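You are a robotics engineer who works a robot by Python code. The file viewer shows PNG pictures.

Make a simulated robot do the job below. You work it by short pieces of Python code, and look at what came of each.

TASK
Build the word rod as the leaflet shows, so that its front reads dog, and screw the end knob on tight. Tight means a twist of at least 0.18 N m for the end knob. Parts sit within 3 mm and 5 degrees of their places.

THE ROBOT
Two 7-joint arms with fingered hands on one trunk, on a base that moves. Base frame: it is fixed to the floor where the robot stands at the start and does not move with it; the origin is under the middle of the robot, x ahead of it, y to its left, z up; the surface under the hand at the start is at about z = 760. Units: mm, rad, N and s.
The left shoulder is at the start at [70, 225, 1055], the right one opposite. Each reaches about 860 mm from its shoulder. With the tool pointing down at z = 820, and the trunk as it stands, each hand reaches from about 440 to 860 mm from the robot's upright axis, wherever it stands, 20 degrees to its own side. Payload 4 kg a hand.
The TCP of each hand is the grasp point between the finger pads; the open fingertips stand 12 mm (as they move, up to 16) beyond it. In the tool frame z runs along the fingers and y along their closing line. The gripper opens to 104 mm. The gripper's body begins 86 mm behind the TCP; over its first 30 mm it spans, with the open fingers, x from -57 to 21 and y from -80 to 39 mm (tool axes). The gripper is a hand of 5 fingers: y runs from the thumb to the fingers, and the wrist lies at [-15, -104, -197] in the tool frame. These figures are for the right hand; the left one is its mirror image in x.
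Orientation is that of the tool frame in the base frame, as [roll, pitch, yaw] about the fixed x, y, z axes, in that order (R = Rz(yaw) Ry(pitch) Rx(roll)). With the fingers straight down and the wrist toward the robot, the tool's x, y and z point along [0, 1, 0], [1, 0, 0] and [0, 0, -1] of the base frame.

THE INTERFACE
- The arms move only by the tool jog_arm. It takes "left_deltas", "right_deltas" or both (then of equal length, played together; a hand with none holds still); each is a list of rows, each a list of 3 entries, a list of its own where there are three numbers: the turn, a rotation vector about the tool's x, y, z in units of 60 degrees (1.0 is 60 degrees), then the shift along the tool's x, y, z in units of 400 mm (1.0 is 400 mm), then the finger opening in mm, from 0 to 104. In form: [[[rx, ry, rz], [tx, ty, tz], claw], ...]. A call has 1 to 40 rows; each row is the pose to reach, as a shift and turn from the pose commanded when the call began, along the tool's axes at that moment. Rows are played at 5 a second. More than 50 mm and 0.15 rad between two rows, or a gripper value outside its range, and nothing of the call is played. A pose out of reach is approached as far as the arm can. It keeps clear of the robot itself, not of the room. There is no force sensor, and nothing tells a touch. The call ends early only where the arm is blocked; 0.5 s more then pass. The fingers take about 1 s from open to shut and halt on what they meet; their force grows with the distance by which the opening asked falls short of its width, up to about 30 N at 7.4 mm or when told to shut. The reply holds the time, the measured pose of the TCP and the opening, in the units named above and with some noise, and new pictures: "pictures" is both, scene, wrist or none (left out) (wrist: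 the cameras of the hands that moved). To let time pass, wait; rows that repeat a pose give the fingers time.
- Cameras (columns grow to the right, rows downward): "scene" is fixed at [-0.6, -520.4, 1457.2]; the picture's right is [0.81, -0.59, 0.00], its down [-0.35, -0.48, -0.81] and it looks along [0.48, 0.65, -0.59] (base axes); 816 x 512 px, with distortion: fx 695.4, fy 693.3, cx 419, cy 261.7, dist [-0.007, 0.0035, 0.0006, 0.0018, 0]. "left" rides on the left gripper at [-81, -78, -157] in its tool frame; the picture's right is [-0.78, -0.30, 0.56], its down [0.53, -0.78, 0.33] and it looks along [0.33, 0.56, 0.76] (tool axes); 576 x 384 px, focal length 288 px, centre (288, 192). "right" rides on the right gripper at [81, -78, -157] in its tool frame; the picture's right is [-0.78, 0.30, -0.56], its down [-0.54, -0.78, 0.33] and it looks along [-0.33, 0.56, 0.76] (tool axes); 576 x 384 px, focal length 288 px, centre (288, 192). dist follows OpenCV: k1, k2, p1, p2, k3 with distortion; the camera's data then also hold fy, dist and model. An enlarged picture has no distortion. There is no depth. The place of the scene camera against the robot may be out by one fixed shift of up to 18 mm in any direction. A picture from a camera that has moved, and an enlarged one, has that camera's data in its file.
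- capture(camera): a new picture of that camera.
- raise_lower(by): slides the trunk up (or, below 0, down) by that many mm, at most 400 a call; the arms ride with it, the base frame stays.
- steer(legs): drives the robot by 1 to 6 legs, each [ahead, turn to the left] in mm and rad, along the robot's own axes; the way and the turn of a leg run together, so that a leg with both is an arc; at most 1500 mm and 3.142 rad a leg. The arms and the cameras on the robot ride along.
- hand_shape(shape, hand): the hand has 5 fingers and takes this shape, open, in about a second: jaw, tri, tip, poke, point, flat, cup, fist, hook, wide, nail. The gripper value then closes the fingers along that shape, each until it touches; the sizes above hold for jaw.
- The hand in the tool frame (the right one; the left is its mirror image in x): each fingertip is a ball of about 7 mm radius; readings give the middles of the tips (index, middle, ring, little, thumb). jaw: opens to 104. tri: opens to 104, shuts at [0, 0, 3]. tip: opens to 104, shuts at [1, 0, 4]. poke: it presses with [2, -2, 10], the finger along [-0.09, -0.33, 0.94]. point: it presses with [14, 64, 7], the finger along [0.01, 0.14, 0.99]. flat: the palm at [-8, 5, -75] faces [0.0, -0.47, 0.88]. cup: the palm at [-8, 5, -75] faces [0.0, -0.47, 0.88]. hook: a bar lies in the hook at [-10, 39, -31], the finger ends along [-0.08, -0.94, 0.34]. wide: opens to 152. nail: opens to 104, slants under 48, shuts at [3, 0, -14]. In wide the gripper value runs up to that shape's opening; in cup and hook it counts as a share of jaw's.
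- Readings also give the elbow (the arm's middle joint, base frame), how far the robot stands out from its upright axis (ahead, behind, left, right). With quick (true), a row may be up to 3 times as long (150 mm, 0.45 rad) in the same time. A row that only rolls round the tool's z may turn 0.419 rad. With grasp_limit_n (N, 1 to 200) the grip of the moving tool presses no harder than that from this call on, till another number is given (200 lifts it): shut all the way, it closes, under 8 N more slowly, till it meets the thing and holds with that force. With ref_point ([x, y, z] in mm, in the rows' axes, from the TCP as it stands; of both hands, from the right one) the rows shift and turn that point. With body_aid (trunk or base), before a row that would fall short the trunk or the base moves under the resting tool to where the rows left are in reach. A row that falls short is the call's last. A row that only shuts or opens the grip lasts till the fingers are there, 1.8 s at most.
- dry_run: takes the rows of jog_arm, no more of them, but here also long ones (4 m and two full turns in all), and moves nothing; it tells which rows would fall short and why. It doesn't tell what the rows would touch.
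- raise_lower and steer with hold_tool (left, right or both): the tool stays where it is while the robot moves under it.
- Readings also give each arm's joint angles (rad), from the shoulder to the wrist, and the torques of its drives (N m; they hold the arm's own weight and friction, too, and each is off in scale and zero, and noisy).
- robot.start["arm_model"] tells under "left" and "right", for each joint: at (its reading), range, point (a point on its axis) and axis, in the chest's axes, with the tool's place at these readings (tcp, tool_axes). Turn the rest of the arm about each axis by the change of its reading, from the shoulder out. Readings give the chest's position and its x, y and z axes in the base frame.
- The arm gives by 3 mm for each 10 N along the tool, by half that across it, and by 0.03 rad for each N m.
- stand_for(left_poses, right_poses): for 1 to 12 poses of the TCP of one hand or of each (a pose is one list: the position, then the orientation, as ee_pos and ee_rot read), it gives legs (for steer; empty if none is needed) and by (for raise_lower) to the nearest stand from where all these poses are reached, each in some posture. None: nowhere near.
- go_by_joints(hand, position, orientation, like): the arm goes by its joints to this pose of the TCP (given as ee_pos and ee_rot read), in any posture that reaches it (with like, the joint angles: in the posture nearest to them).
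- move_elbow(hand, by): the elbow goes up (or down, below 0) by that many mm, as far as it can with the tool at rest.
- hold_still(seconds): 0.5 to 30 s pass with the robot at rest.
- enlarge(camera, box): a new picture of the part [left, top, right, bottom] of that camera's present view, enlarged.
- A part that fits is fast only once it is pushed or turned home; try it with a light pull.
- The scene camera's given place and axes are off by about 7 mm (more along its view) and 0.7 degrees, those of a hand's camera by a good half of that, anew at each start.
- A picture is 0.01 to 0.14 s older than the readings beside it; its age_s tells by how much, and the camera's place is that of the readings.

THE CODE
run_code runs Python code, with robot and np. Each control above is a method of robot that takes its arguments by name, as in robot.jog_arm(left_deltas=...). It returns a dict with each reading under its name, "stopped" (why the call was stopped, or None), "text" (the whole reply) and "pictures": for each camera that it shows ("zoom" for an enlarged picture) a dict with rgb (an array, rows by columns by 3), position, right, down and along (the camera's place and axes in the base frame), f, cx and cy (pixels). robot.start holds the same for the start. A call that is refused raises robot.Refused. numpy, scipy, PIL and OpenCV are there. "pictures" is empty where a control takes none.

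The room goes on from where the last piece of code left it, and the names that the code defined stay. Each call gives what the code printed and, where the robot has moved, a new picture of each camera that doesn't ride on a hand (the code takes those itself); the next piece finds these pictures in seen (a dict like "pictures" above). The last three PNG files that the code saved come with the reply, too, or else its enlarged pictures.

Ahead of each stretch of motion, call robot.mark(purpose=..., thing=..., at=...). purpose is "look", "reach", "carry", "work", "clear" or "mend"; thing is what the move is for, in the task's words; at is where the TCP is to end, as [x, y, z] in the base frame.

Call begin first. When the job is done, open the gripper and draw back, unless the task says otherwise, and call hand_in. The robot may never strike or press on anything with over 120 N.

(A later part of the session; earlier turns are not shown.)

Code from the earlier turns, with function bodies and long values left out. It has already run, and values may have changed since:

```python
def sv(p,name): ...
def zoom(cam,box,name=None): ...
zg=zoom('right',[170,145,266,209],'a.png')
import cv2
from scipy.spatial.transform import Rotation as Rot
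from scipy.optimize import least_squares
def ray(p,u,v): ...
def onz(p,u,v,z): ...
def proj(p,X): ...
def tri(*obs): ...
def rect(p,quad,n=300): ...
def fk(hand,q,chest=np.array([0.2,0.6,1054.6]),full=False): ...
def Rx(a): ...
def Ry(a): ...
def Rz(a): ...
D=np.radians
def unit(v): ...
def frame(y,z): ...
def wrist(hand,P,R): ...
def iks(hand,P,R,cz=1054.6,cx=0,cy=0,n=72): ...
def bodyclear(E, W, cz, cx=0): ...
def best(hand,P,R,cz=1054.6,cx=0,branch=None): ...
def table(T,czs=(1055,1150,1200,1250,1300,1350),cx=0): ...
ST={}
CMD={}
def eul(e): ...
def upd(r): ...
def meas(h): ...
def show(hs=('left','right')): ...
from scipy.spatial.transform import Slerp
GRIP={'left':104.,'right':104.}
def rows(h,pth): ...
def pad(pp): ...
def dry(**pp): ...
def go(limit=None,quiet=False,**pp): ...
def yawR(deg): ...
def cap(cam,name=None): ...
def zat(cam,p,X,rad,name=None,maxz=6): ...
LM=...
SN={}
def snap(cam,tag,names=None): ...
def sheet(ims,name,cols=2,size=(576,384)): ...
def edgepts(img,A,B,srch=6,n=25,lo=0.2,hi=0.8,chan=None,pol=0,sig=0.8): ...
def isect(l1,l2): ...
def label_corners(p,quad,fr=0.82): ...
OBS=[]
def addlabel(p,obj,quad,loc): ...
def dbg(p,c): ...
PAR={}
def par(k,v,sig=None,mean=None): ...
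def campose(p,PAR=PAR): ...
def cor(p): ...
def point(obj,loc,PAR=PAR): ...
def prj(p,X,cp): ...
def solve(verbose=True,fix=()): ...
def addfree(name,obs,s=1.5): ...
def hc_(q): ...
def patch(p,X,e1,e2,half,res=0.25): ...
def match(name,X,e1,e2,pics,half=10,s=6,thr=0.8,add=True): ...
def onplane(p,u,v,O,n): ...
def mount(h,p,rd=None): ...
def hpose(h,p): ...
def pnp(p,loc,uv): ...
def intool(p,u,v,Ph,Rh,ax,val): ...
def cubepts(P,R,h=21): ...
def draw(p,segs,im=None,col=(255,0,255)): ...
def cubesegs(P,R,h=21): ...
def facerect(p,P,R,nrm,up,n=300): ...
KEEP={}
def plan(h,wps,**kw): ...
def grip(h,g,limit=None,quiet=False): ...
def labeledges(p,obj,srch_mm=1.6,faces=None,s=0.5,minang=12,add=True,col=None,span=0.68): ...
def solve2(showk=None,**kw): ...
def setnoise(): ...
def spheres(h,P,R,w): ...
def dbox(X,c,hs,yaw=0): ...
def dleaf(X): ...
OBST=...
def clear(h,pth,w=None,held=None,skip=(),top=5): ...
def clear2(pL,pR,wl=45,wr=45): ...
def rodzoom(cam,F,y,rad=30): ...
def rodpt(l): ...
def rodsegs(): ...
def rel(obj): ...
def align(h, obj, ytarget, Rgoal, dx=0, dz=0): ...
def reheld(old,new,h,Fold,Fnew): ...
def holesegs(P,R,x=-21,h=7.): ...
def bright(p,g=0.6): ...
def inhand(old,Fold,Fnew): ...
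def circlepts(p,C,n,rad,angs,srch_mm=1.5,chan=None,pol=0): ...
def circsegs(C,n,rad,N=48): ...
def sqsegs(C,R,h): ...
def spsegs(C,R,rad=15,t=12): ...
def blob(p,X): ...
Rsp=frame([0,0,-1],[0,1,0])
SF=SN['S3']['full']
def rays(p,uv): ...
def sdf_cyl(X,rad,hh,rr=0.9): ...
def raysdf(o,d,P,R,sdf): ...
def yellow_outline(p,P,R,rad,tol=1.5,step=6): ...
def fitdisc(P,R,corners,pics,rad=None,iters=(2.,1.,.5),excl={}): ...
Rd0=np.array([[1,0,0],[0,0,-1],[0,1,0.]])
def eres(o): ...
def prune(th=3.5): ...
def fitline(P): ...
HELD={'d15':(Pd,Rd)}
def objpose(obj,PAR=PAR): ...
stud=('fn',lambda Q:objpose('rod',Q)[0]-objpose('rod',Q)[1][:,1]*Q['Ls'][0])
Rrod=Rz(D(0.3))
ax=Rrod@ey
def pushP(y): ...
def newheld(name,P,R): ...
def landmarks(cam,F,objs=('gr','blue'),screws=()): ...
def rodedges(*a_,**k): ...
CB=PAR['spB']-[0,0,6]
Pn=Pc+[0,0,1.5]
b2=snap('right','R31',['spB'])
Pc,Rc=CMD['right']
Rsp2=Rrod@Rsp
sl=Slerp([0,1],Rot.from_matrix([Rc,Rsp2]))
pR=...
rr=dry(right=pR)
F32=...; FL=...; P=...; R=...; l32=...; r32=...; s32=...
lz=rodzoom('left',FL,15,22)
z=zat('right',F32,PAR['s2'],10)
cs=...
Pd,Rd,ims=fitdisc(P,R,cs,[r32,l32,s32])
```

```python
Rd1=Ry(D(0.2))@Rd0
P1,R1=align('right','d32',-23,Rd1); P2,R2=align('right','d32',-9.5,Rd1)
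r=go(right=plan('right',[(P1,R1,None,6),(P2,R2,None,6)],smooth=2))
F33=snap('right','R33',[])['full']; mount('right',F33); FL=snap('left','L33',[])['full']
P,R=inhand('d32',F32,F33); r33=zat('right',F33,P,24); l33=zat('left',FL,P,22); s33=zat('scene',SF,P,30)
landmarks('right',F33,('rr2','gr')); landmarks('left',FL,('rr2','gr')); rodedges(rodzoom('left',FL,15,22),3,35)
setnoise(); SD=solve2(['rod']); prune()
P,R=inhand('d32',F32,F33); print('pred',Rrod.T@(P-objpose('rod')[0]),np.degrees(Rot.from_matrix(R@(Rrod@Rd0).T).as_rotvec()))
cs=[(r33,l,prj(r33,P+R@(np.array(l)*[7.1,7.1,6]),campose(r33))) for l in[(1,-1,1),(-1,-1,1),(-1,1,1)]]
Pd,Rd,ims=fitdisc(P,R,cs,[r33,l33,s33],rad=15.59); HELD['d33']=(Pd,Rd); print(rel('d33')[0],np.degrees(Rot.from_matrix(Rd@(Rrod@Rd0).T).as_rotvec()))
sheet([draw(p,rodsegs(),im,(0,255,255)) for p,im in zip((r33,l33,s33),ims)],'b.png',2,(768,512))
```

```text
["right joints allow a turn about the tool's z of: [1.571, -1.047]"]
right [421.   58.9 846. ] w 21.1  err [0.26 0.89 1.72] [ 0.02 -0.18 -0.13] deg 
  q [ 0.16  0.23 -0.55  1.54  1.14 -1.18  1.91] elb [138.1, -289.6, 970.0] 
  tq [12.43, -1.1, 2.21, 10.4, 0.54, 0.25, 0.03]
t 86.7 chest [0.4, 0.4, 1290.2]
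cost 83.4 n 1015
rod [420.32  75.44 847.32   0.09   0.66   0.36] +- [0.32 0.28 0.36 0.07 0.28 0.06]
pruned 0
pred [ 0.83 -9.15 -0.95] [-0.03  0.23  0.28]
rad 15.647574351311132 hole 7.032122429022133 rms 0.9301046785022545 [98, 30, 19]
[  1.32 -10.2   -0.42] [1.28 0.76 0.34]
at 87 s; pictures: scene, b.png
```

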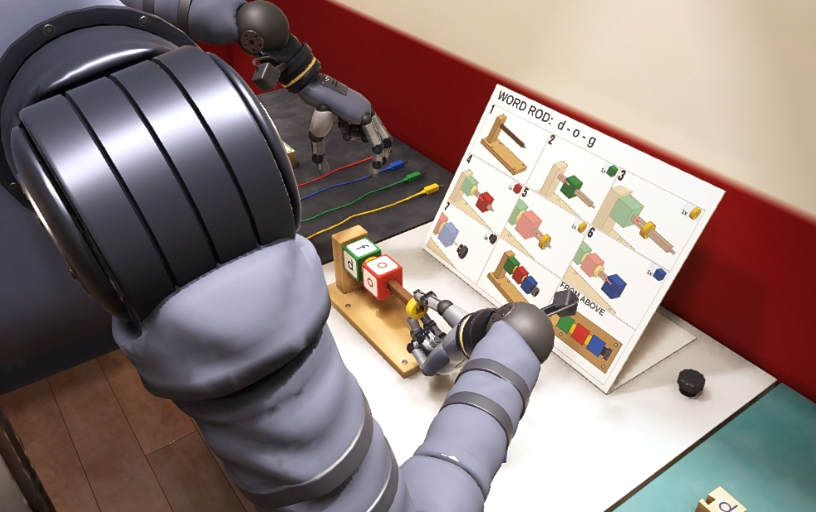

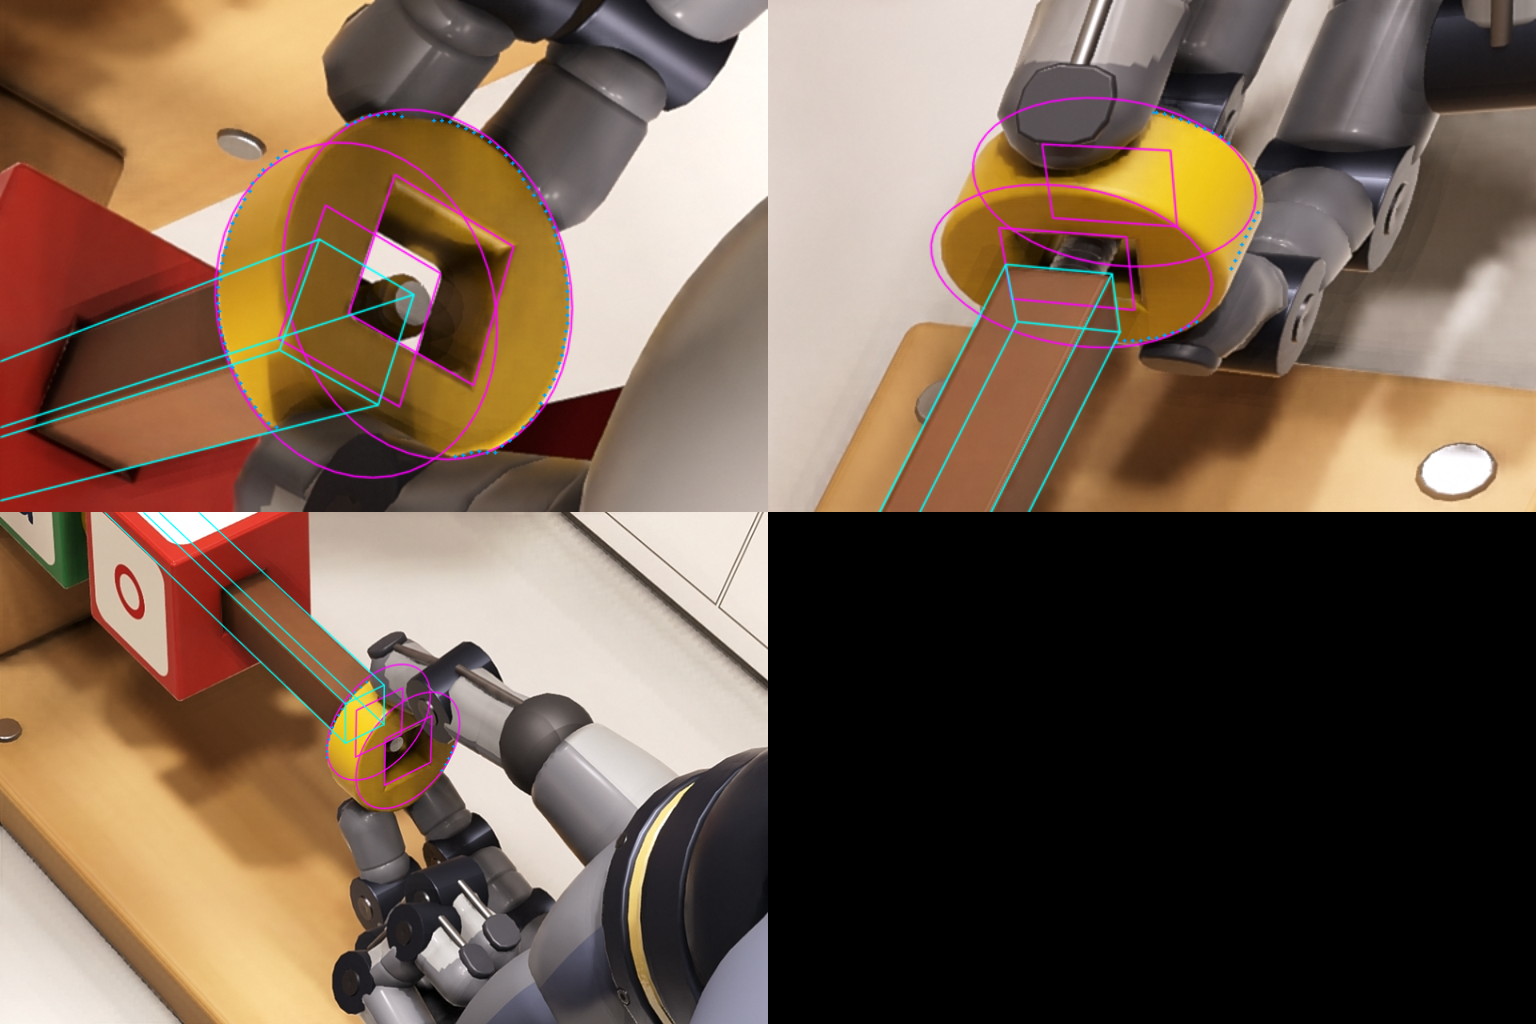

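```python
OBS.append((r33,'rod',stud,np.array([308.5,226.]),1.)); OBS.append((r33,'s0',('free',),np.array([180.5,108.]),1.5)); rodedges(r33,20,40,srch_mm=2.2,sides=(1,))
z=zat('right',F33,PAR['s2'],10)
setnoise(); SD=solve2(['rod']); prune(); print(PAR['n_right_86.7']*[1,1,1,1e3,1e3,1e3])
P,R=inhand('d32',F32,F33); print('pred',Rrod.T@(P-objpose('rod')[0]),np.degrees(Rot.from_matrix(R@(Rrod@Rd0).T).as_rotvec()))
cs=[(r33,l,prj(r33,P+R@(np.array(l)*[7.1,7.1,6]),campose(r33))) for l in[(1,-1,1),(-1,-1,1),(-1,1,1)]]
Pd,Rd,ims=fitdisc(P,R,cs,[r33,l33,s33],rad=15.59); HELD['d33']=(Pd,Rd); print(rel('d33')[0],np.degrees(Rot.from_matrix(Rd@(Rrod@Rd0).T).as_rotvec()))
sheet([draw(p,rodsegs(),im,(0,255,255)) for p,im in zip((r33,l33),ims)],'b.png',2,(768,512))
```

```text
cost 88.5 n 1027
rod [420.3   75.49 847.41   0.13   0.66   0.39] +- [0.32 0.27 0.35 0.06 0.28 0.06]
pruned 0
[ 0.73 -0.22 -0.15  0.8  -0.06  1.04]
pred [ 0.45 -9.71 -1.18] [-0.05  0.27  0.24]
rad 15.596670256497763 hole 6.984443193672327 rms 0.7306046513070596 [98, 67, 42]
[  0.7  -10.57  -1.05] [-0.68  0.75  1.15]
at 87 s; pictures: b.png
```

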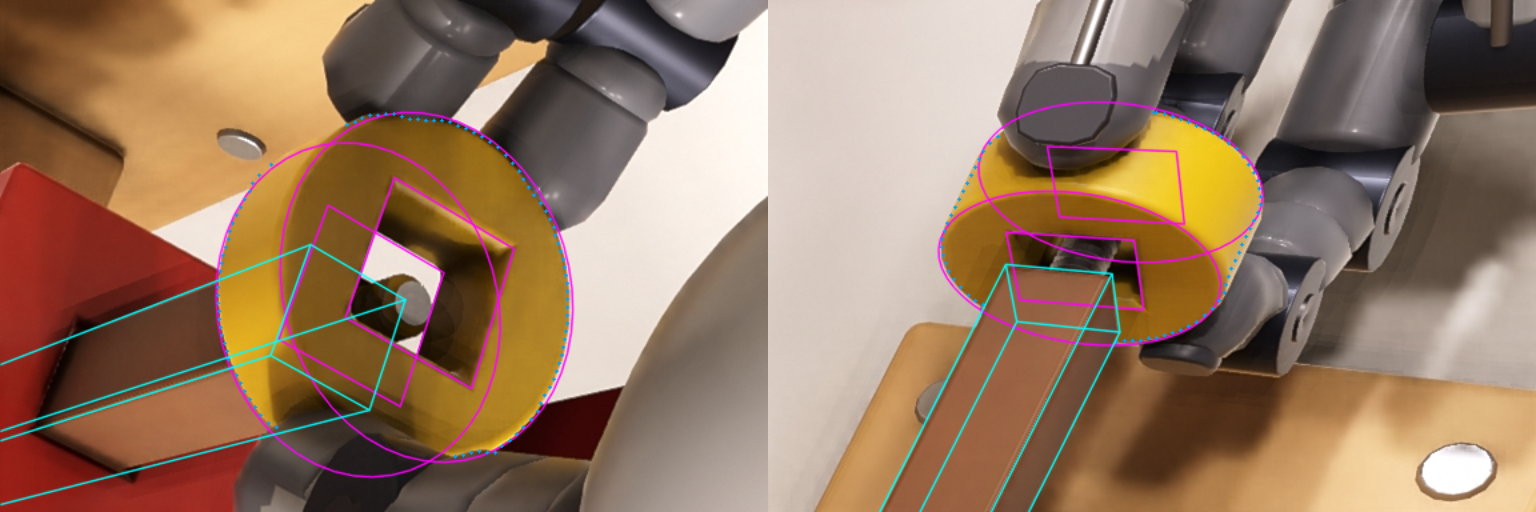

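```python
HELD['d33']=((Pd+P)/2,Rot.from_matrix([Rd,R]).mean().as_matrix()); Pr=objpose('rod')[0]
P1,R1=align('right','d33',-8.5,Rd1); P2,R2=align('right','d33',3,Rd1)
r=go(right=plan('right',[(P1,R1,None,1.5),(P2,R2,None,3)],smooth=1))
F34=snap('right','R34',[])['full']; P,R=inhand('d33',F33,F34); y_=(Rrod.T@(P-Pr)); print('pred',y_)
r34=zat('right',F34,P,24); l34=zat('left',FL,P,22)
n=len(yellow_outline(r34,P,R,15.6,tol=1.0)); print(n)
ims=[draw(p,spsegs(P,R,15.7)) for p in(r34,l34)]
if n>70 and y_[1]>1.5:
    Pc,Rc=CMD['right']; d_=46.4+0.7-y_[1]
    r=go(right=plan('right',[(Pc+ax*(d_-10),None,None,12),(Pc+ax*d_,None,None,4)],smooth=2))
    F35=snap('right','R35',[])['full']; P,R=inhand('d33',F33,F35); print(Rrod.T@(P-Pr)); Cs=Pr+ax*46.4
    ims+=[draw(p,spsegs(Cs,Rrod@Rd0,15.7)) for p in(zat('left',FL,Cs,30),zat('scene',SF,Cs,30))]
sheet(ims,'a.png',2,(768,512))
```

```text
["right joints allow a turn about the tool's z of: [1.571, -1.047]"]
right [419.9  72.8 847. ] w 21.2  err [-0.12  1.64  1.64] [ 0.   -0.15  0.12] deg 
  q [ 0.17  0.22 -0.59  1.53  1.13 -1.13  1.93] elb [141.0, -286.9, 973.9] 
  tq [12.75, -2.24, 2.0, 9.75, 0.5, 0.35, 0.01]
t 88.5 chest [0.3, 0.2, 1290.8]
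pred [ 0.1   3.06 -0.16]
107
["right joints allow a turn about the tool's z of: [1.396, -2.618]"]
right [419.9 115.2 846.1] w 21.5  err [ 0.11 -0.    0.74] [0.06 0.02 0.07] deg 
  q [ 0.26  0.21 -0.76  1.48  1.14 -1.01  2.03] elb [169.9, -279.9, 978.4] 
  tq [13.4, -4.3, 1.9, 9.69, 0.45, 0.19, 0.01]
t 90.3 chest [0.2, 0.2, 1289.9]
[-0.82 46.59  0.42]
at 90 s; pictures: scene, a.png
```

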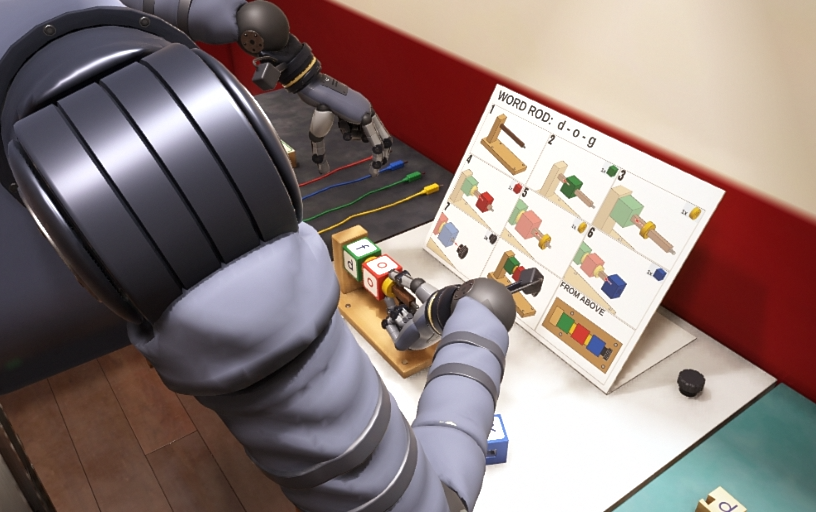

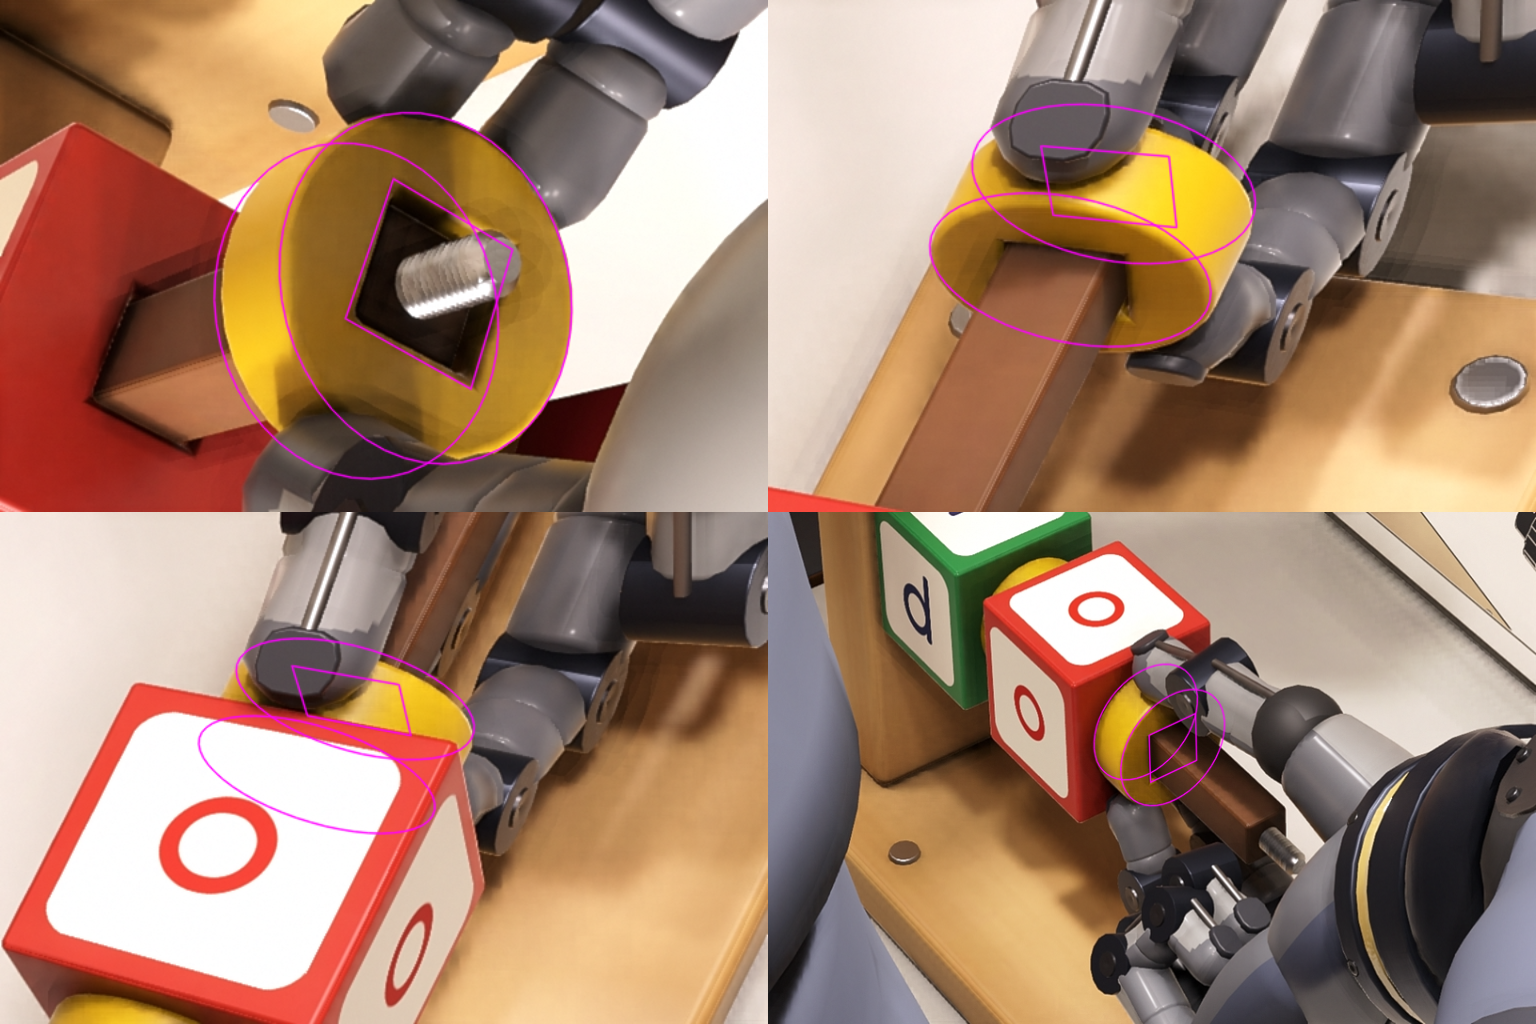

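```python
kp=[SN['S3']['knob'],SN['R3']['knob'],KEEP['knobL5'],KEEP['knobL6'],zg,SN['R8']['knob']]
def knob_sdf(X,g):
    Rh,Hh,Rb,Hb=g  # origin: centre of the boss's end face, z toward the head
    return np.minimum(sdf_cyl(X-[0,0,Hb+Hh/2],Rh,Hh/2,1.0),sdf_cyl(X-[0,0,Hb/2+1],Rb,Hb/2+1,0.6))
def raysdf2(o,d,P,R,g):
    Rh,Hh,Rb,Hb=g
    return np.minimum(raysdf(o,d,P+R[:,2]*(Hb+Hh/2),R,lambda X:sdf_cyl(X,Rh,Hh/2,1.0)),raysdf(o,d,P+R[:,2]*(Hb/2+1),R,lambda X:sdf_cyl(X,Rb,Hb/2+1,0.6)))
def dark_outline(p,P,R,g,tol,th=75,step=5):
    im=cv2.GaussianBlur(p['rgb'].max(2),(0,0),0.8); m=(im<th).astype(np.uint8); m=cv2.morphologyEx(m,cv2.MORPH_CLOSE,np.ones((5,5),np.uint8))
    cs,_=cv2.findContours(m,cv2.RETR_EXTERNAL,cv2.CHAIN_APPROX_NONE); H,W=m.shape
    pts=np.vstack([c[::step,0] for c in cs if len(c)>60]).astype(float)+.5
    pts=pts[(pts[:,0]>3)&(pts[:,1]>3)&(pts[:,0]<W-3)&(pts[:,1]<H-3)]
    o,d=rays(p,pts); return pts[np.abs(raysdf2(o,d,P,R,g))<tol]
def knobsegs(P,R,g):
    Rh,Hh,Rb,Hb=g; n=R[:,2]; return circsegs(P,n,Rb)+circsegs(P+n*Hb,n,Rh)+circsegs(P+n*(Hb+Hh),n,Rh)
X=tri((cor(kp[0]),455,200),(cor(kp[1]),311,191),(cor(zg),293,183)); print(X)
x=np.r_[X[0][:2],17,13,11,X[0][2]-759.3-13]
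for tol in(3,1.5,.8):
    sil=[(p,dark_outline(p,np.r_[x[:2],759.3],np.eye(3),x[2:6],tol,th=85)) for p in kp]; rs_=[rays(p,q) for p,q in sil]
    def res(x): return np.concatenate([raysdf2(o+x[6+3*i:9+3*i],d,np.r_[x[:2],759.3],np.eye(3),x[2:6])/.3 for i,(o,d) in enumerate(rs_)]+[x[6:]/.4])
    x=least_squares(res,np.r_[x[:6],np.zeros(3*len(kp))],loss='soft_l1').x
print(x[:6]); KG=x[2:6].copy(); KP=np.r_[x[:2],759.3]
ims=[]
for p,q in sil:
    im=draw(bright(p),knobsegs(KP,np.eye(3),KG))
    for u in q: cv2.circle(im,tuple(np.int32(u)),1,(0,200,255),-1)
    ims.append(im)
sheet(ims,'a.png',3)
```

```text
(array([ 673.43, -203.99,  785.24]), [1.1, 1.6, 0.5])
[ 674.38 -205.43   16.6    12.31   11.97   12.35]
at 90 s; pictures: a.png
```

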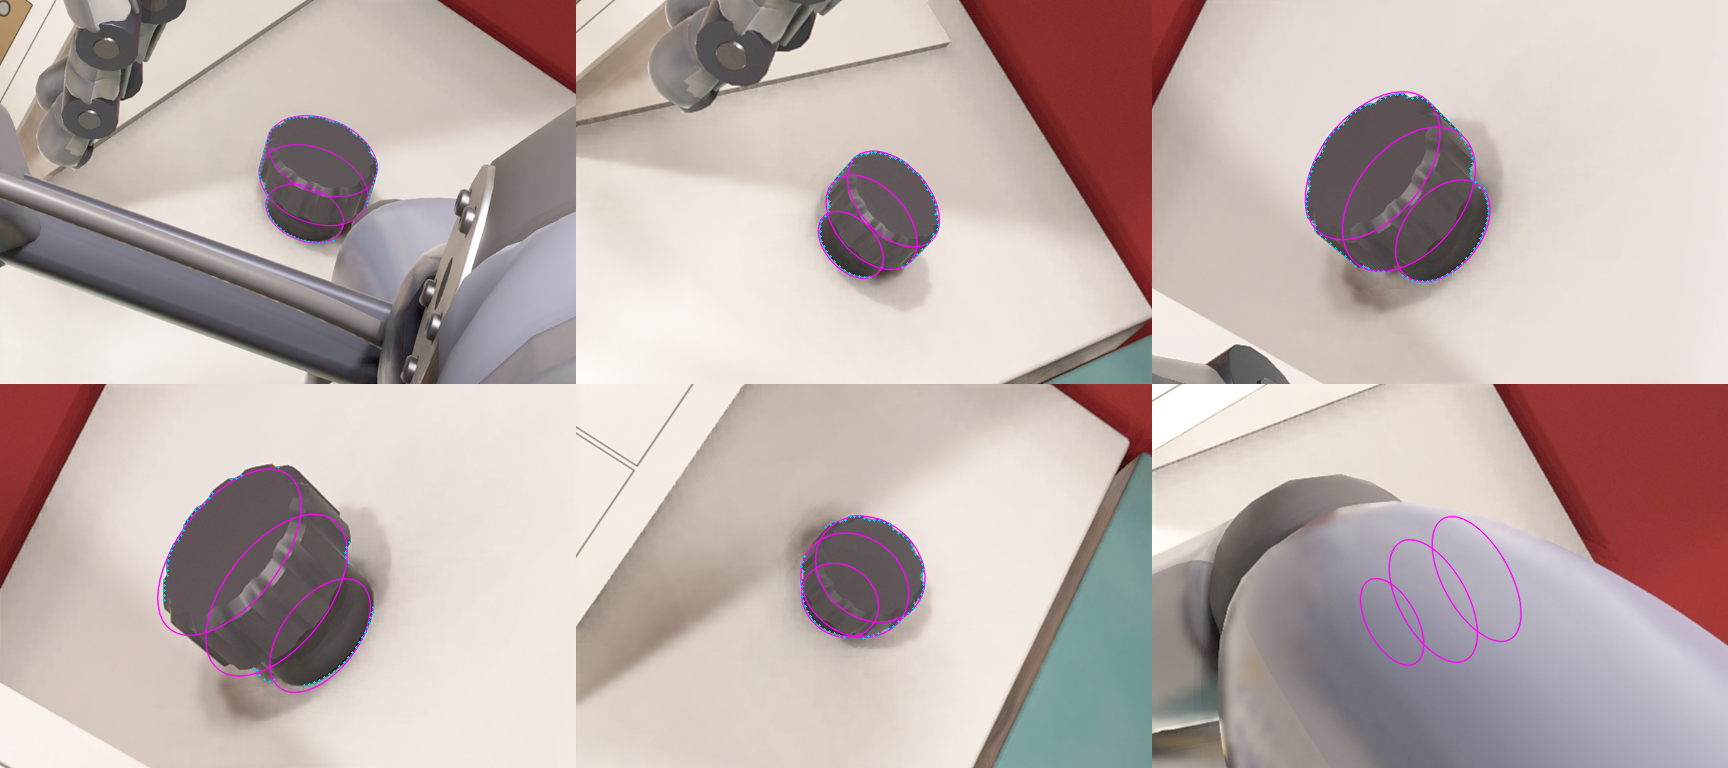

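```python
OBST.pop('spB'); OBST['sp2']=lambda X:dbox(X,[420,121.8,847],[15.7,6,15.7]); OBST['knob']=lambda X:dbox(X,[674.4,-205.4,772],[17,17,12.5])
OBST['wall']=lambda X:790-X[0]
Pc,Rc=CMD['right']; Rk=yawR(15); sl=Slerp([0,1],Rot.from_matrix([Rc,Rk])); GRIP['right']=45.
Pk=np.array([KP[0],KP[1],781.3])+Rk[:,0]*.3+Rk[:,1]*1.5
pR1=[(Pc,Rc,45.)]+plan('right',[(Pc-ax*80+[0,0,1],None,None,25),([490,-90,885],sl(.35).as_matrix(),None),([610,-200,880],sl(.85).as_matrix(),52),(Pk+[0,0,58],Rk,None,30)])
clear('right',pR1+[(Pk,Rk,52)],top=8); dry(right=pR1); GRIP['right']=0.
by_=np.degrees(PAR['blue'][2]); print(PAR['blue'],by_)
Rb_=yawR(by_-90); Pbl=np.array([*PAR['blue'][:2],783.5])
pL1=plan('left',[([420,60,960],yawR(-32),None),(Pbl+[0,10,110],Rb_,None),(Pbl+[0,0,55],Rb_,61,25)])
clear('left',pL1+[(Pbl,Rb_,61)]); clear2(pL1+[(Pbl,Rb_,61)],[pR1[-1]])
pL2=plan('left',[(Pbl+[0,0,35],None,None,20),([400,-75,858],yawR(-85),None),([415,-10,856],yawR(-150),None),([420.5,26,851],yawR(-179.7),None,25)],start=(Pbl,Rb_))
clear('left',pL2[3:],w=42,held=31,skip=('blue',)); clear2(pL2,[pR1[-1]])
dry(left=[pL1[4],pL1[-1],(Pbl,Rb_,61)]+pL2+[(np.array([420.2,95,851]),yawR(-179.7),61)]);
```

```text
right [('thT', 'red', 3.9, 0), ('thT', 'sp2', 4.2, 0), ('thT', 'knob', 5.5, 26), ('mT', 'red', 5.8, 0), ('iT', 'red', 6.0, 0), ('iT', 'knob', 6.2, 26), ('mPIP', 'base', 6.7, 0), ('mT', 'sp2', 7.2, 0)]
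26 rows: every row is in reach
right fingertips at the last pose, as now bent (base frame): [[690.0, -191.0, 836.0], [694.0, -209.0, 836.0], [678.0, -230.0, 905.0], [679.0, -242.0, 911.0], [653.0, -210.0, 836.0]]
[ 388.53 -123.95    1.1 ] 62.84196634191048
left [('thT', 'blue', 7.8, 16), ('iT', 'blue', 9.1, 16), ('mT', 'blue', 9.2, 16), ('thIP', 'blue', 11.5, 16), ('ring', 'blue', 12.0, 16)]
hands (104.4, 'mPIP', 'cam', 10)
left [('held', 'rod', 5.0, 23), ('held', 'table', 25.5, 0), ('iT', 'rod', 27.1, 23), ('thT', 'rod', 34.6, 23), ('iDIP', 'rod', 34.8, 23)]
hands (81.4, 'wrist', 'cam', 26)
31 rows: left hand would fall short: row 2, 3, 4, 5, 6, 7, 8, 9, 10, 11, 12, 13, 14, 15, 16, 17, 18, 19, 20, 21, 22, 23, 24, 25, 26, 27, 28, 29, 30, 31 (row 2: the arm would meet the other arm; short by 148.0 mm and 0.052 rad; another posture of the arm reaches the last pose; with body_aid the robot looks for a place from which the rows are in reach)
left fingertips at the last pose, as now bent (base frame): [[384.0, 103.0, 847.0], [384.0, 86.0, 847.0], [427.0, 70.0, 906.0], [428.0, 59.0, 913.0], [457.0, 95.0, 848.0]]
at 90 s; pictures: scene
```

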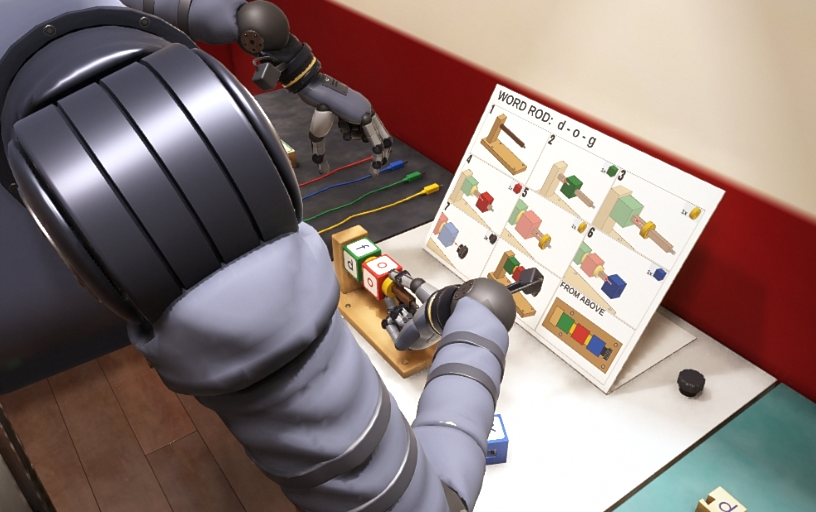

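```python
robot.mark(purpose='clear',thing='second yellow spacer',at=(Pc-ax*78).round().tolist())
GRIP['right']=44.
r=go(right=[(Pc,Rc,44.)]+plan('right',[(Pc-ax*78+[0,0,1],None,None,25)],smooth=2),quiet=True)
robot.mark(purpose='reach',thing='end knob',at=Pk.round().tolist())
pR=plan('right',[([490,-90,885],sl(.35).as_matrix(),None),([610,-200,880],sl(.85).as_matrix(),52),(Pk+[0,0,58],Rk,None,30)],smooth=2); clear('right',pR)
r=go(right=pR)
LM['knob']=(KP+[0,0,12],26)
b=snap('right','R36',['knob']); mount('right',b['full']); print(hpose('right',b['full'])[0]-CMD['right'][0])
Cs=Pr+ax*46.4
sheet([b['full'],draw(bright(b['knob']),knobsegs(KP,np.eye(3),KG)),draw(zat('left',FL,Cs,40),spsegs(Cs,Rrod@Rd0,15.7)),zat('scene',SF,Cs,50)],'a.png')
dry(left=[pL1[4],pL1[-1],(Pbl,Rb_,61)]+pL2+[(np.array([420.2,95,851]),yawR(-179.7),61)]);
```

```text
["right joints allow a turn about the tool's z of: [1.745, -0.873]"]
right [('iT', 'leaf', 15.4, 14), ('iDIP', 'leaf', 17.4, 13), ('iPIP', 'leaf', 22.2, 20), ('palmI', 'leaf', 24.0, 20), ('mPIP', 'table', 26.1, 0)]
["right joints allow a turn about the tool's z of: [1.571, -0.873]"]
right [ 676.6 -203.8  839.2] w 50.4  err [ 0.85  0.96 -0.1 ] [ 0.07 -0.25  0.2 ] deg 
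  q [ 0.84  0.49 -1.01  1.09  0.77 -0.78  0.28] elb [298.1, -367.6, 1099.5] 
  tq [24.55, 4.13, 5.14, 6.58, -0.18, 0.79, 0.06]
t 97.5 chest [0.1, 0.2, 1290.0]
[0.03 1.51 0.66]
31 rows: every row is in reach
left fingertips at the last pose, as now bent (base frame): [[384.0, 103.0, 847.0], [384.0, 86.0, 847.0], [427.0, 70.0, 906.0], [428.0, 59.0, 913.0], [457.0, 95.0, 848.0]]
at 98 s; pictures: scene, a.png
```

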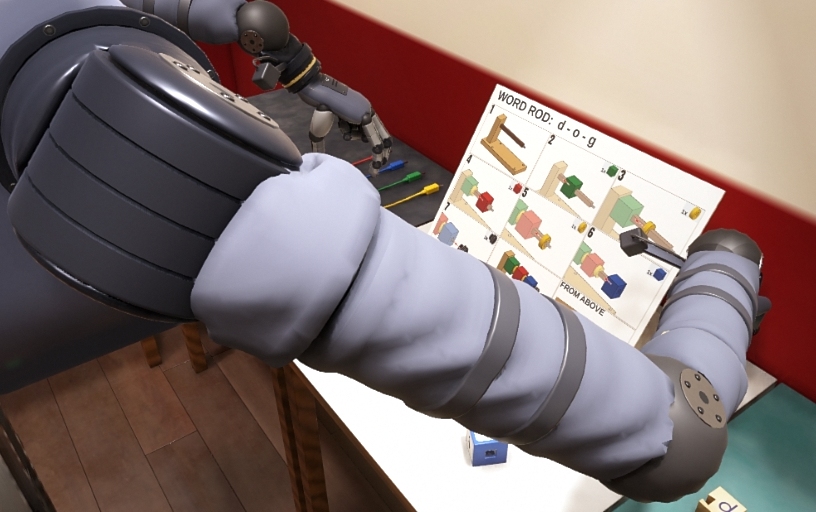

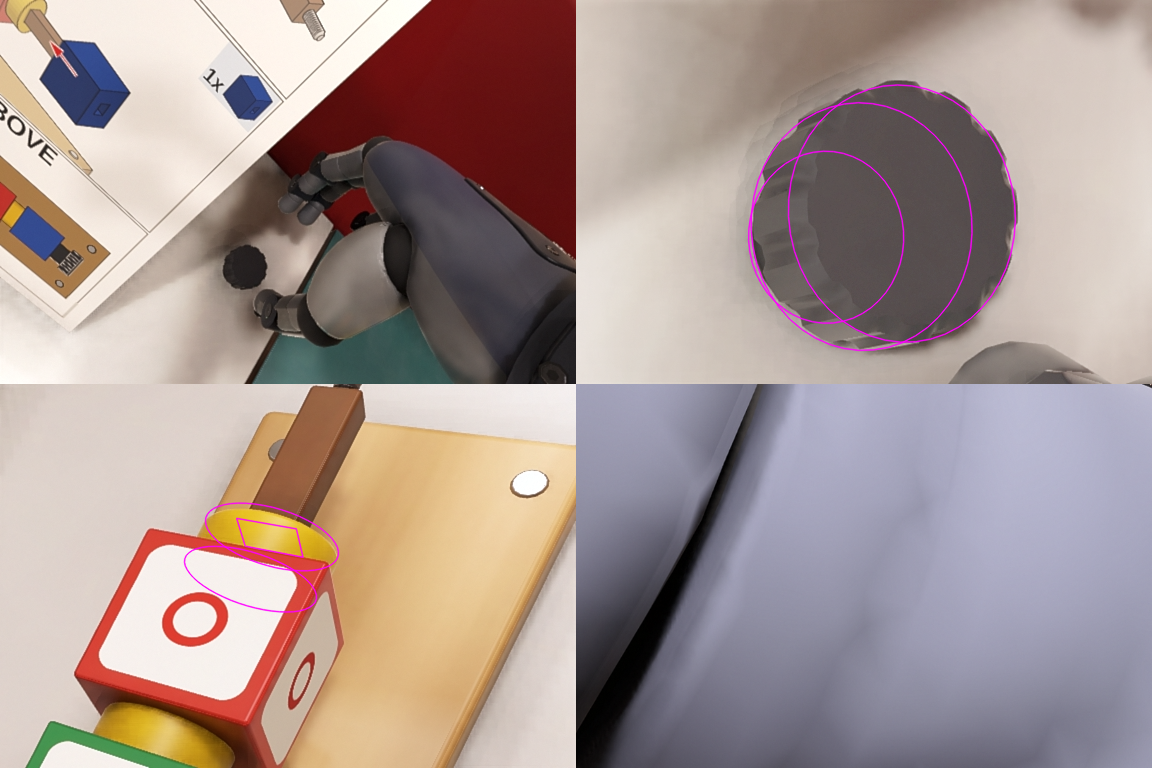

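```python
KEEP['knob36']=b['knob']
robot.mark(purpose='reach',thing='blue cube (g)',at=Pbl.round().tolist())
r=go(left=pL1)
LM['blue']=(objpose('blue')[0],36)
a=snap('left','L37',['blue']); mount('left',a['full']); eL=hpose('left',a['full'])[0]-CMD['left'][0]; print(eL)
im,new=labeledges(a['blue'],'blue',srch_mm=2.5)
sheet([a['full'],draw(a['blue'],cubesegs(*objpose('blue')),im)],'a.png')
```

```text
["left joints allow a turn about the tool's z of: [2.618, -0.698]"]
left [ 386.8 -124.9  836.8] w 61.4  err [-1.73 -0.95 -1.7 ] [-0.07 -0.13 -0.1 ] deg 
  q [ 0.64  0.12 -1.47  1.72  0.09 -1.32  1.08] elb [270.1, 243.1, 1026.1] 
  tq [11.59, -4.69, 6.99, 5.92, -0.42, 0.52, 0.14]
t 101.1 chest [0.2, 0.2, 1289.2]
[ 0.25 -0.55 -0.03]
at 101 s; pictures: scene, a.png
```

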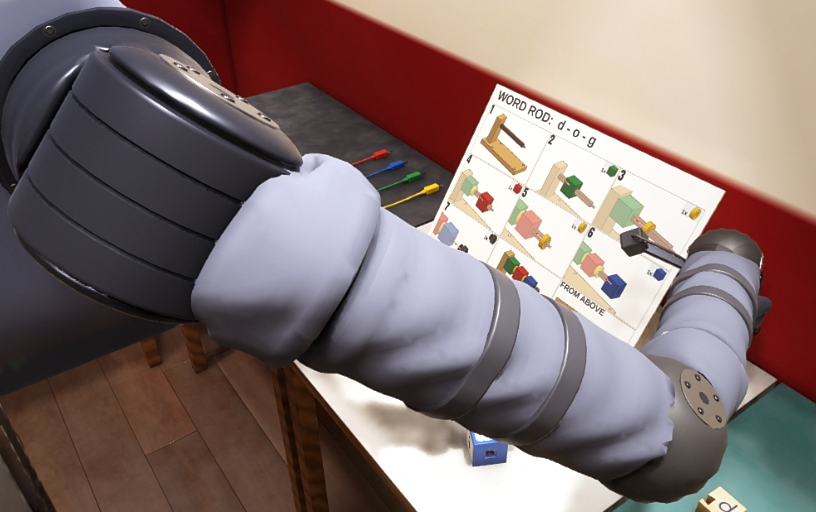

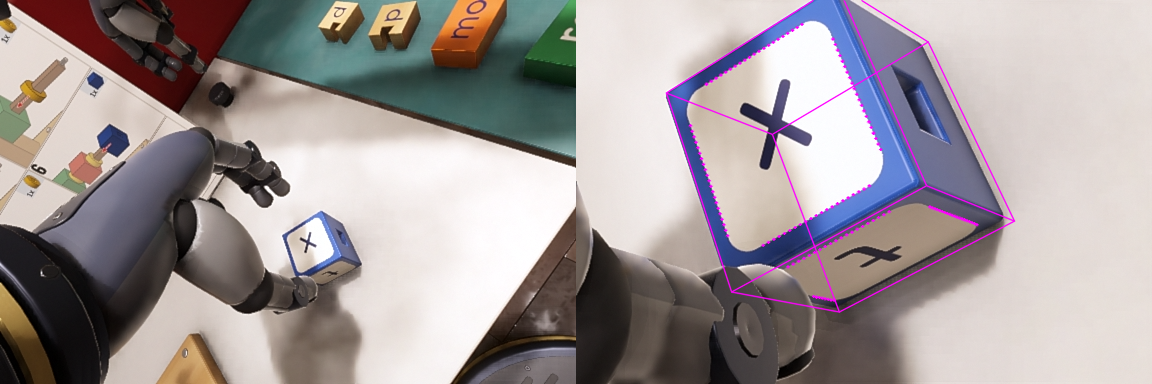

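```python
r=go(left=plan('left',[(Pbl+[0.8,0.8,0.8],Rb_,None,16)],smooth=2))
a=snap('left','L38',['blue']); mount('left',a['full']); im,new=labeledges(a['blue'],'blue',add=False,srch_mm=2.5)
print(len(new),[eres(o).round(1) for o in new])
if len(new)>=3:
    Pc,Rc=CMD['left']; r=go(limit=15,left=[(Pc,Rc,0.)]); print(ST['left_fingertips'])
a2=snap('left','L39',['blue']); F39=a2['full']
sheet([im,draw(a2['blue'],cubesegs(*objpose('blue')))],'a.png')
```

```text
["left joints allow a turn about the tool's z of: [1.047, -0.698]"]
left [ 388.1 -122.4  784.4] w 61.4  err [-1.23  0.75  0.1 ] [-0.07 -0.13 -0.1 ] deg 
  q [ 0.59  0.12 -1.51  1.57  0.02 -1.17  1.11] elb [254.4, 242.6, 1017.9] 
  tq [11.56, -6.13, 6.73, 5.92, -0.41, 0.52, 0.16]
t 102.6 chest [-0.2, 0.4, 1289.8]
7 [array([3.9, 4.2]), array([-2.7, -3.5]), array([-3.8, -4. ]), array([-4.3, -4. ]), array([-5.8, -6.3]), array([-3.5, -3.4]), array([-2.6, -2.4])]
["left joints allow a turn about the tool's z of: [1.047, -0.698]"]
left [ 389.5 -122.6  783.8] w 35.5  err [ 0.17  0.55 -0.5 ] [-0.09 -0.18 -0.1 ] deg 
  q [ 0.59  0.12 -1.51  1.57  0.02 -1.17  1.11] elb [254.4, 242.6, 1017.9] 
  tq [11.67, -5.23, 6.68, 6.35, -0.36, 0.37, 0.14]
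t 104.3 chest [-0.2, 0.3, 1289.8]
[[-9.3, 25.0, 4.4], [8.5, 24.5, 4.0], [24.6, -6.9, -59.9], [36.2, -8.3, -65.0], [-0.2, -27.2, 2.8]]
at 104 s; pictures: scene, a.png
```

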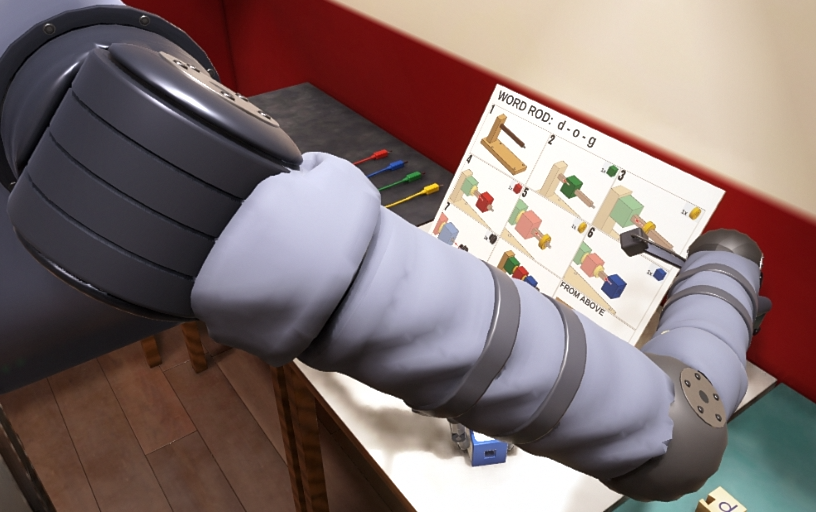

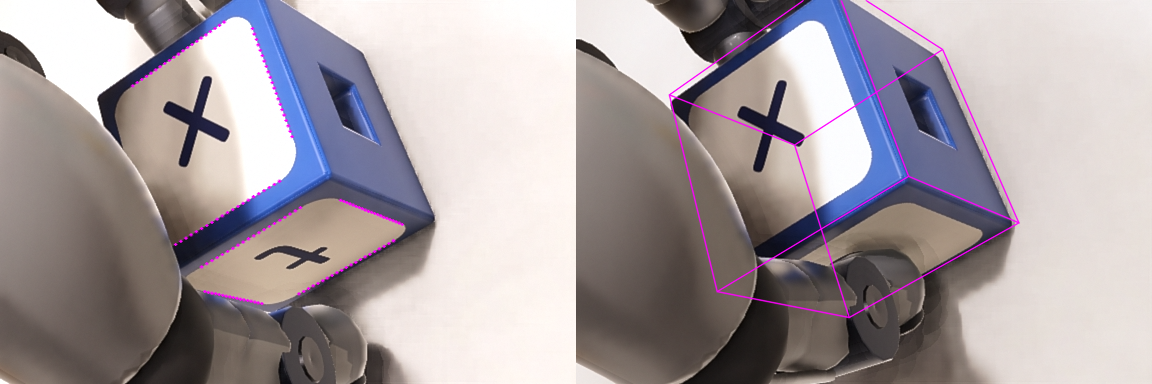

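```python
Pc,Rc=CMD['left']
pL=plan('left',[(Pc+[0,0,32],None,None,20),([400,-75,856],yawR(-80),None),([415,-10,856],yawR(-150),None),([420.5,26,851],yawR(-179.7),None,25)],w=0.135)
rr=dry(left=pL)
if 'every row is in reach' in rr['text']:
    robot.mark(purpose='carry',thing='blue cube (g)',at=[420,95,851])
    r=go(left=pL)
    F40=snap('left','L40',[])['full']; mount('left',F40)
    P,R=inhand('blue',F39,F40); newheld('bh',P,R); print(P,Rot.from_matrix(R).as_euler('xyz',degrees=True))
    l40=zat('left',F40,P,38); lt40=zat('left',F40,Pr+ax*8,26)
    ims=[labeledges(l40,'bh',srch_mm=2.5)[0],rodedges(lt40,3,30,srch_mm=2)]+landmarks('left',F40,('rr2','gr'))
    sheet(ims+[F40],'a.png')
```

```text
25 rows: every row is in reach
left fingertips at the last pose, as now bent (base frame): [[396.0, 35.0, 847.0], [396.0, 17.0, 847.0], [428.0, 1.0, 911.0], [429.0, -10.0, 916.0], [447.0, 26.0, 848.0]]
["left joints allow a turn about the tool's z of: [1.222, -3.84]"]
left [421.8  25.2 850.6] w 34.6  err [ 1.3 -0.8 -0.4] [ 0.   -0.32  0.03] deg 
  q [ 1.19  0.16 -1.76  1.16  1.87 -1.54 -2.16] elb [372.4, 256.3, 1164.4] 
  tq [18.44, -1.15, 7.8, 3.02, 0.44, -0.41, 0.14]
t 109.8 chest [-0.7, 0.2, 1289.2]
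[419.54  28.88 848.33] [  0.4    0.22 -89.47]
at 110 s; pictures: scene, a.png
```

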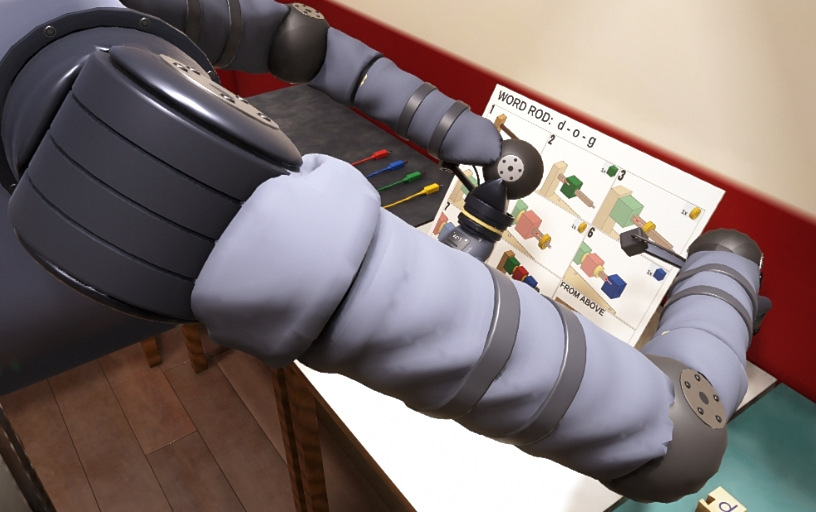

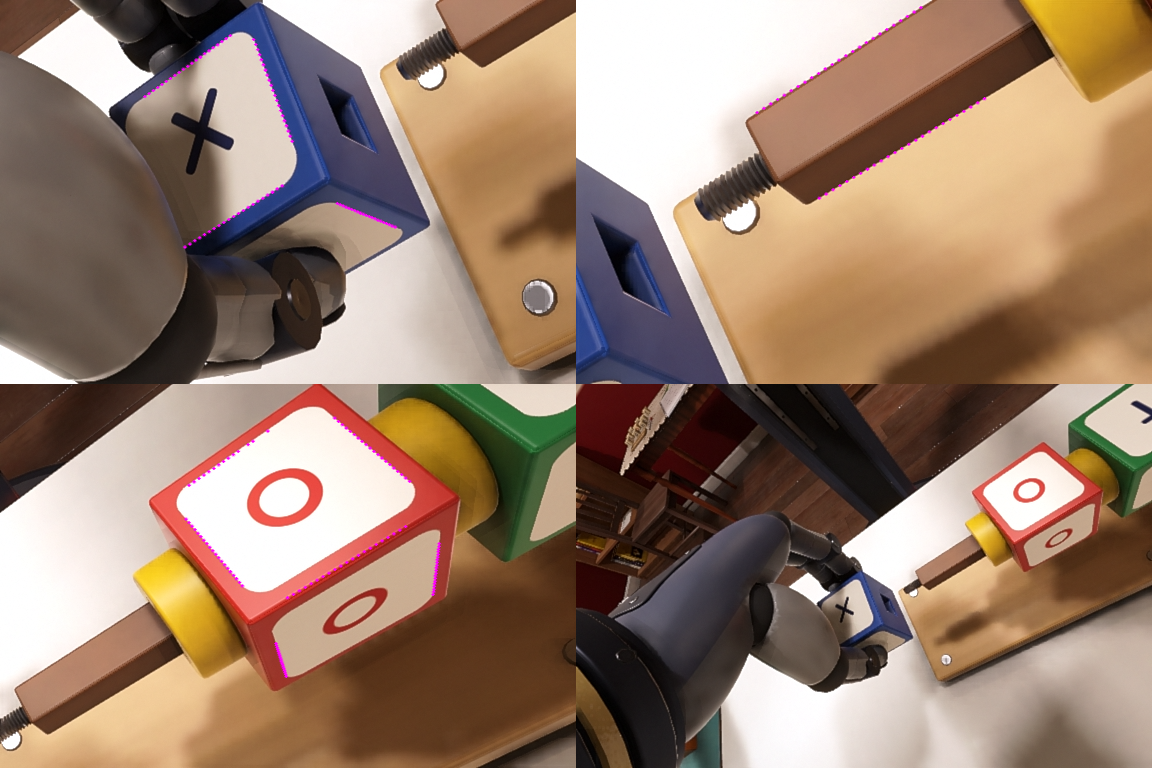

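```python
OBS.append((l40,'s2',('free',),np.array([539.,297.]),1.5))
for l,uv in[((-1,.2,1),(170,119)),((1,.2,-1),(231,205))]: OBS.append((lt40,'rod',rodpt(l),np.array(uv,float),2.))
def holept(obj,l): return ('fn',lambda Q:objpose(obj,Q)[0]+objpose(obj,Q)[1]@(np.array(l)*[21,7,7]))
for l,uv in[((-1,-1,1),(318,75)),((-1,1,1),(346,135)),((-1,1,-1),(377,152))]: OBS.append((l40,'bh',holept('bh',l),np.array(uv,float),1.5))
for l,uv in[((-1,1,-1),(430,223)),((-1,-1,-1),(360,66)),((-1,-1,1),(258,1)),((1,-1,1),(109,108))]: OBS.append((l40,'bh',('corner',l),np.array(uv,float),2.))
setnoise(); SD=solve2(['bh','rod']); prune()
Rgoal3=Ry(D(0.2))@Rz(D(-90)); p_,r_=rel('bh'); print(p_,np.degrees(Rot.from_matrix(objpose('bh')[1]@(Rrod@Rgoal3).T).as_rotvec()))
o0,Rc0=campose(F39); print('from pick',Rrod.T@(inhand('blue',F39,F40)[0]-objpose('rod')[0]))
sheet([draw(l40,cubesegs(*objpose('bh'))+holesegs(*objpose('bh'))+rodsegs()),draw(lt40,holesegs(*objpose('bh'))+rodsegs())],'a.png',2,(768,512))
```

```text
cost 172.9 n 1097
rod [420.03  75.64 847.56   0.14   0.6    0.41] +- [0.26 0.25 0.32 0.06 0.27 0.06]
bh [422.62  27.52 847.6    0.98  -1.03 -88.49] +- [0.48 0.38 0.72 0.36 0.29 0.24]
  big left 109.8 rr2 [18.48 18.17]
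pruned 1
[  2.24 -48.14   0.18] [-0.02 -1.48  1.21]
from pick [  1.05 -47.21   0.75]
at 110 s; pictures: a.png
```

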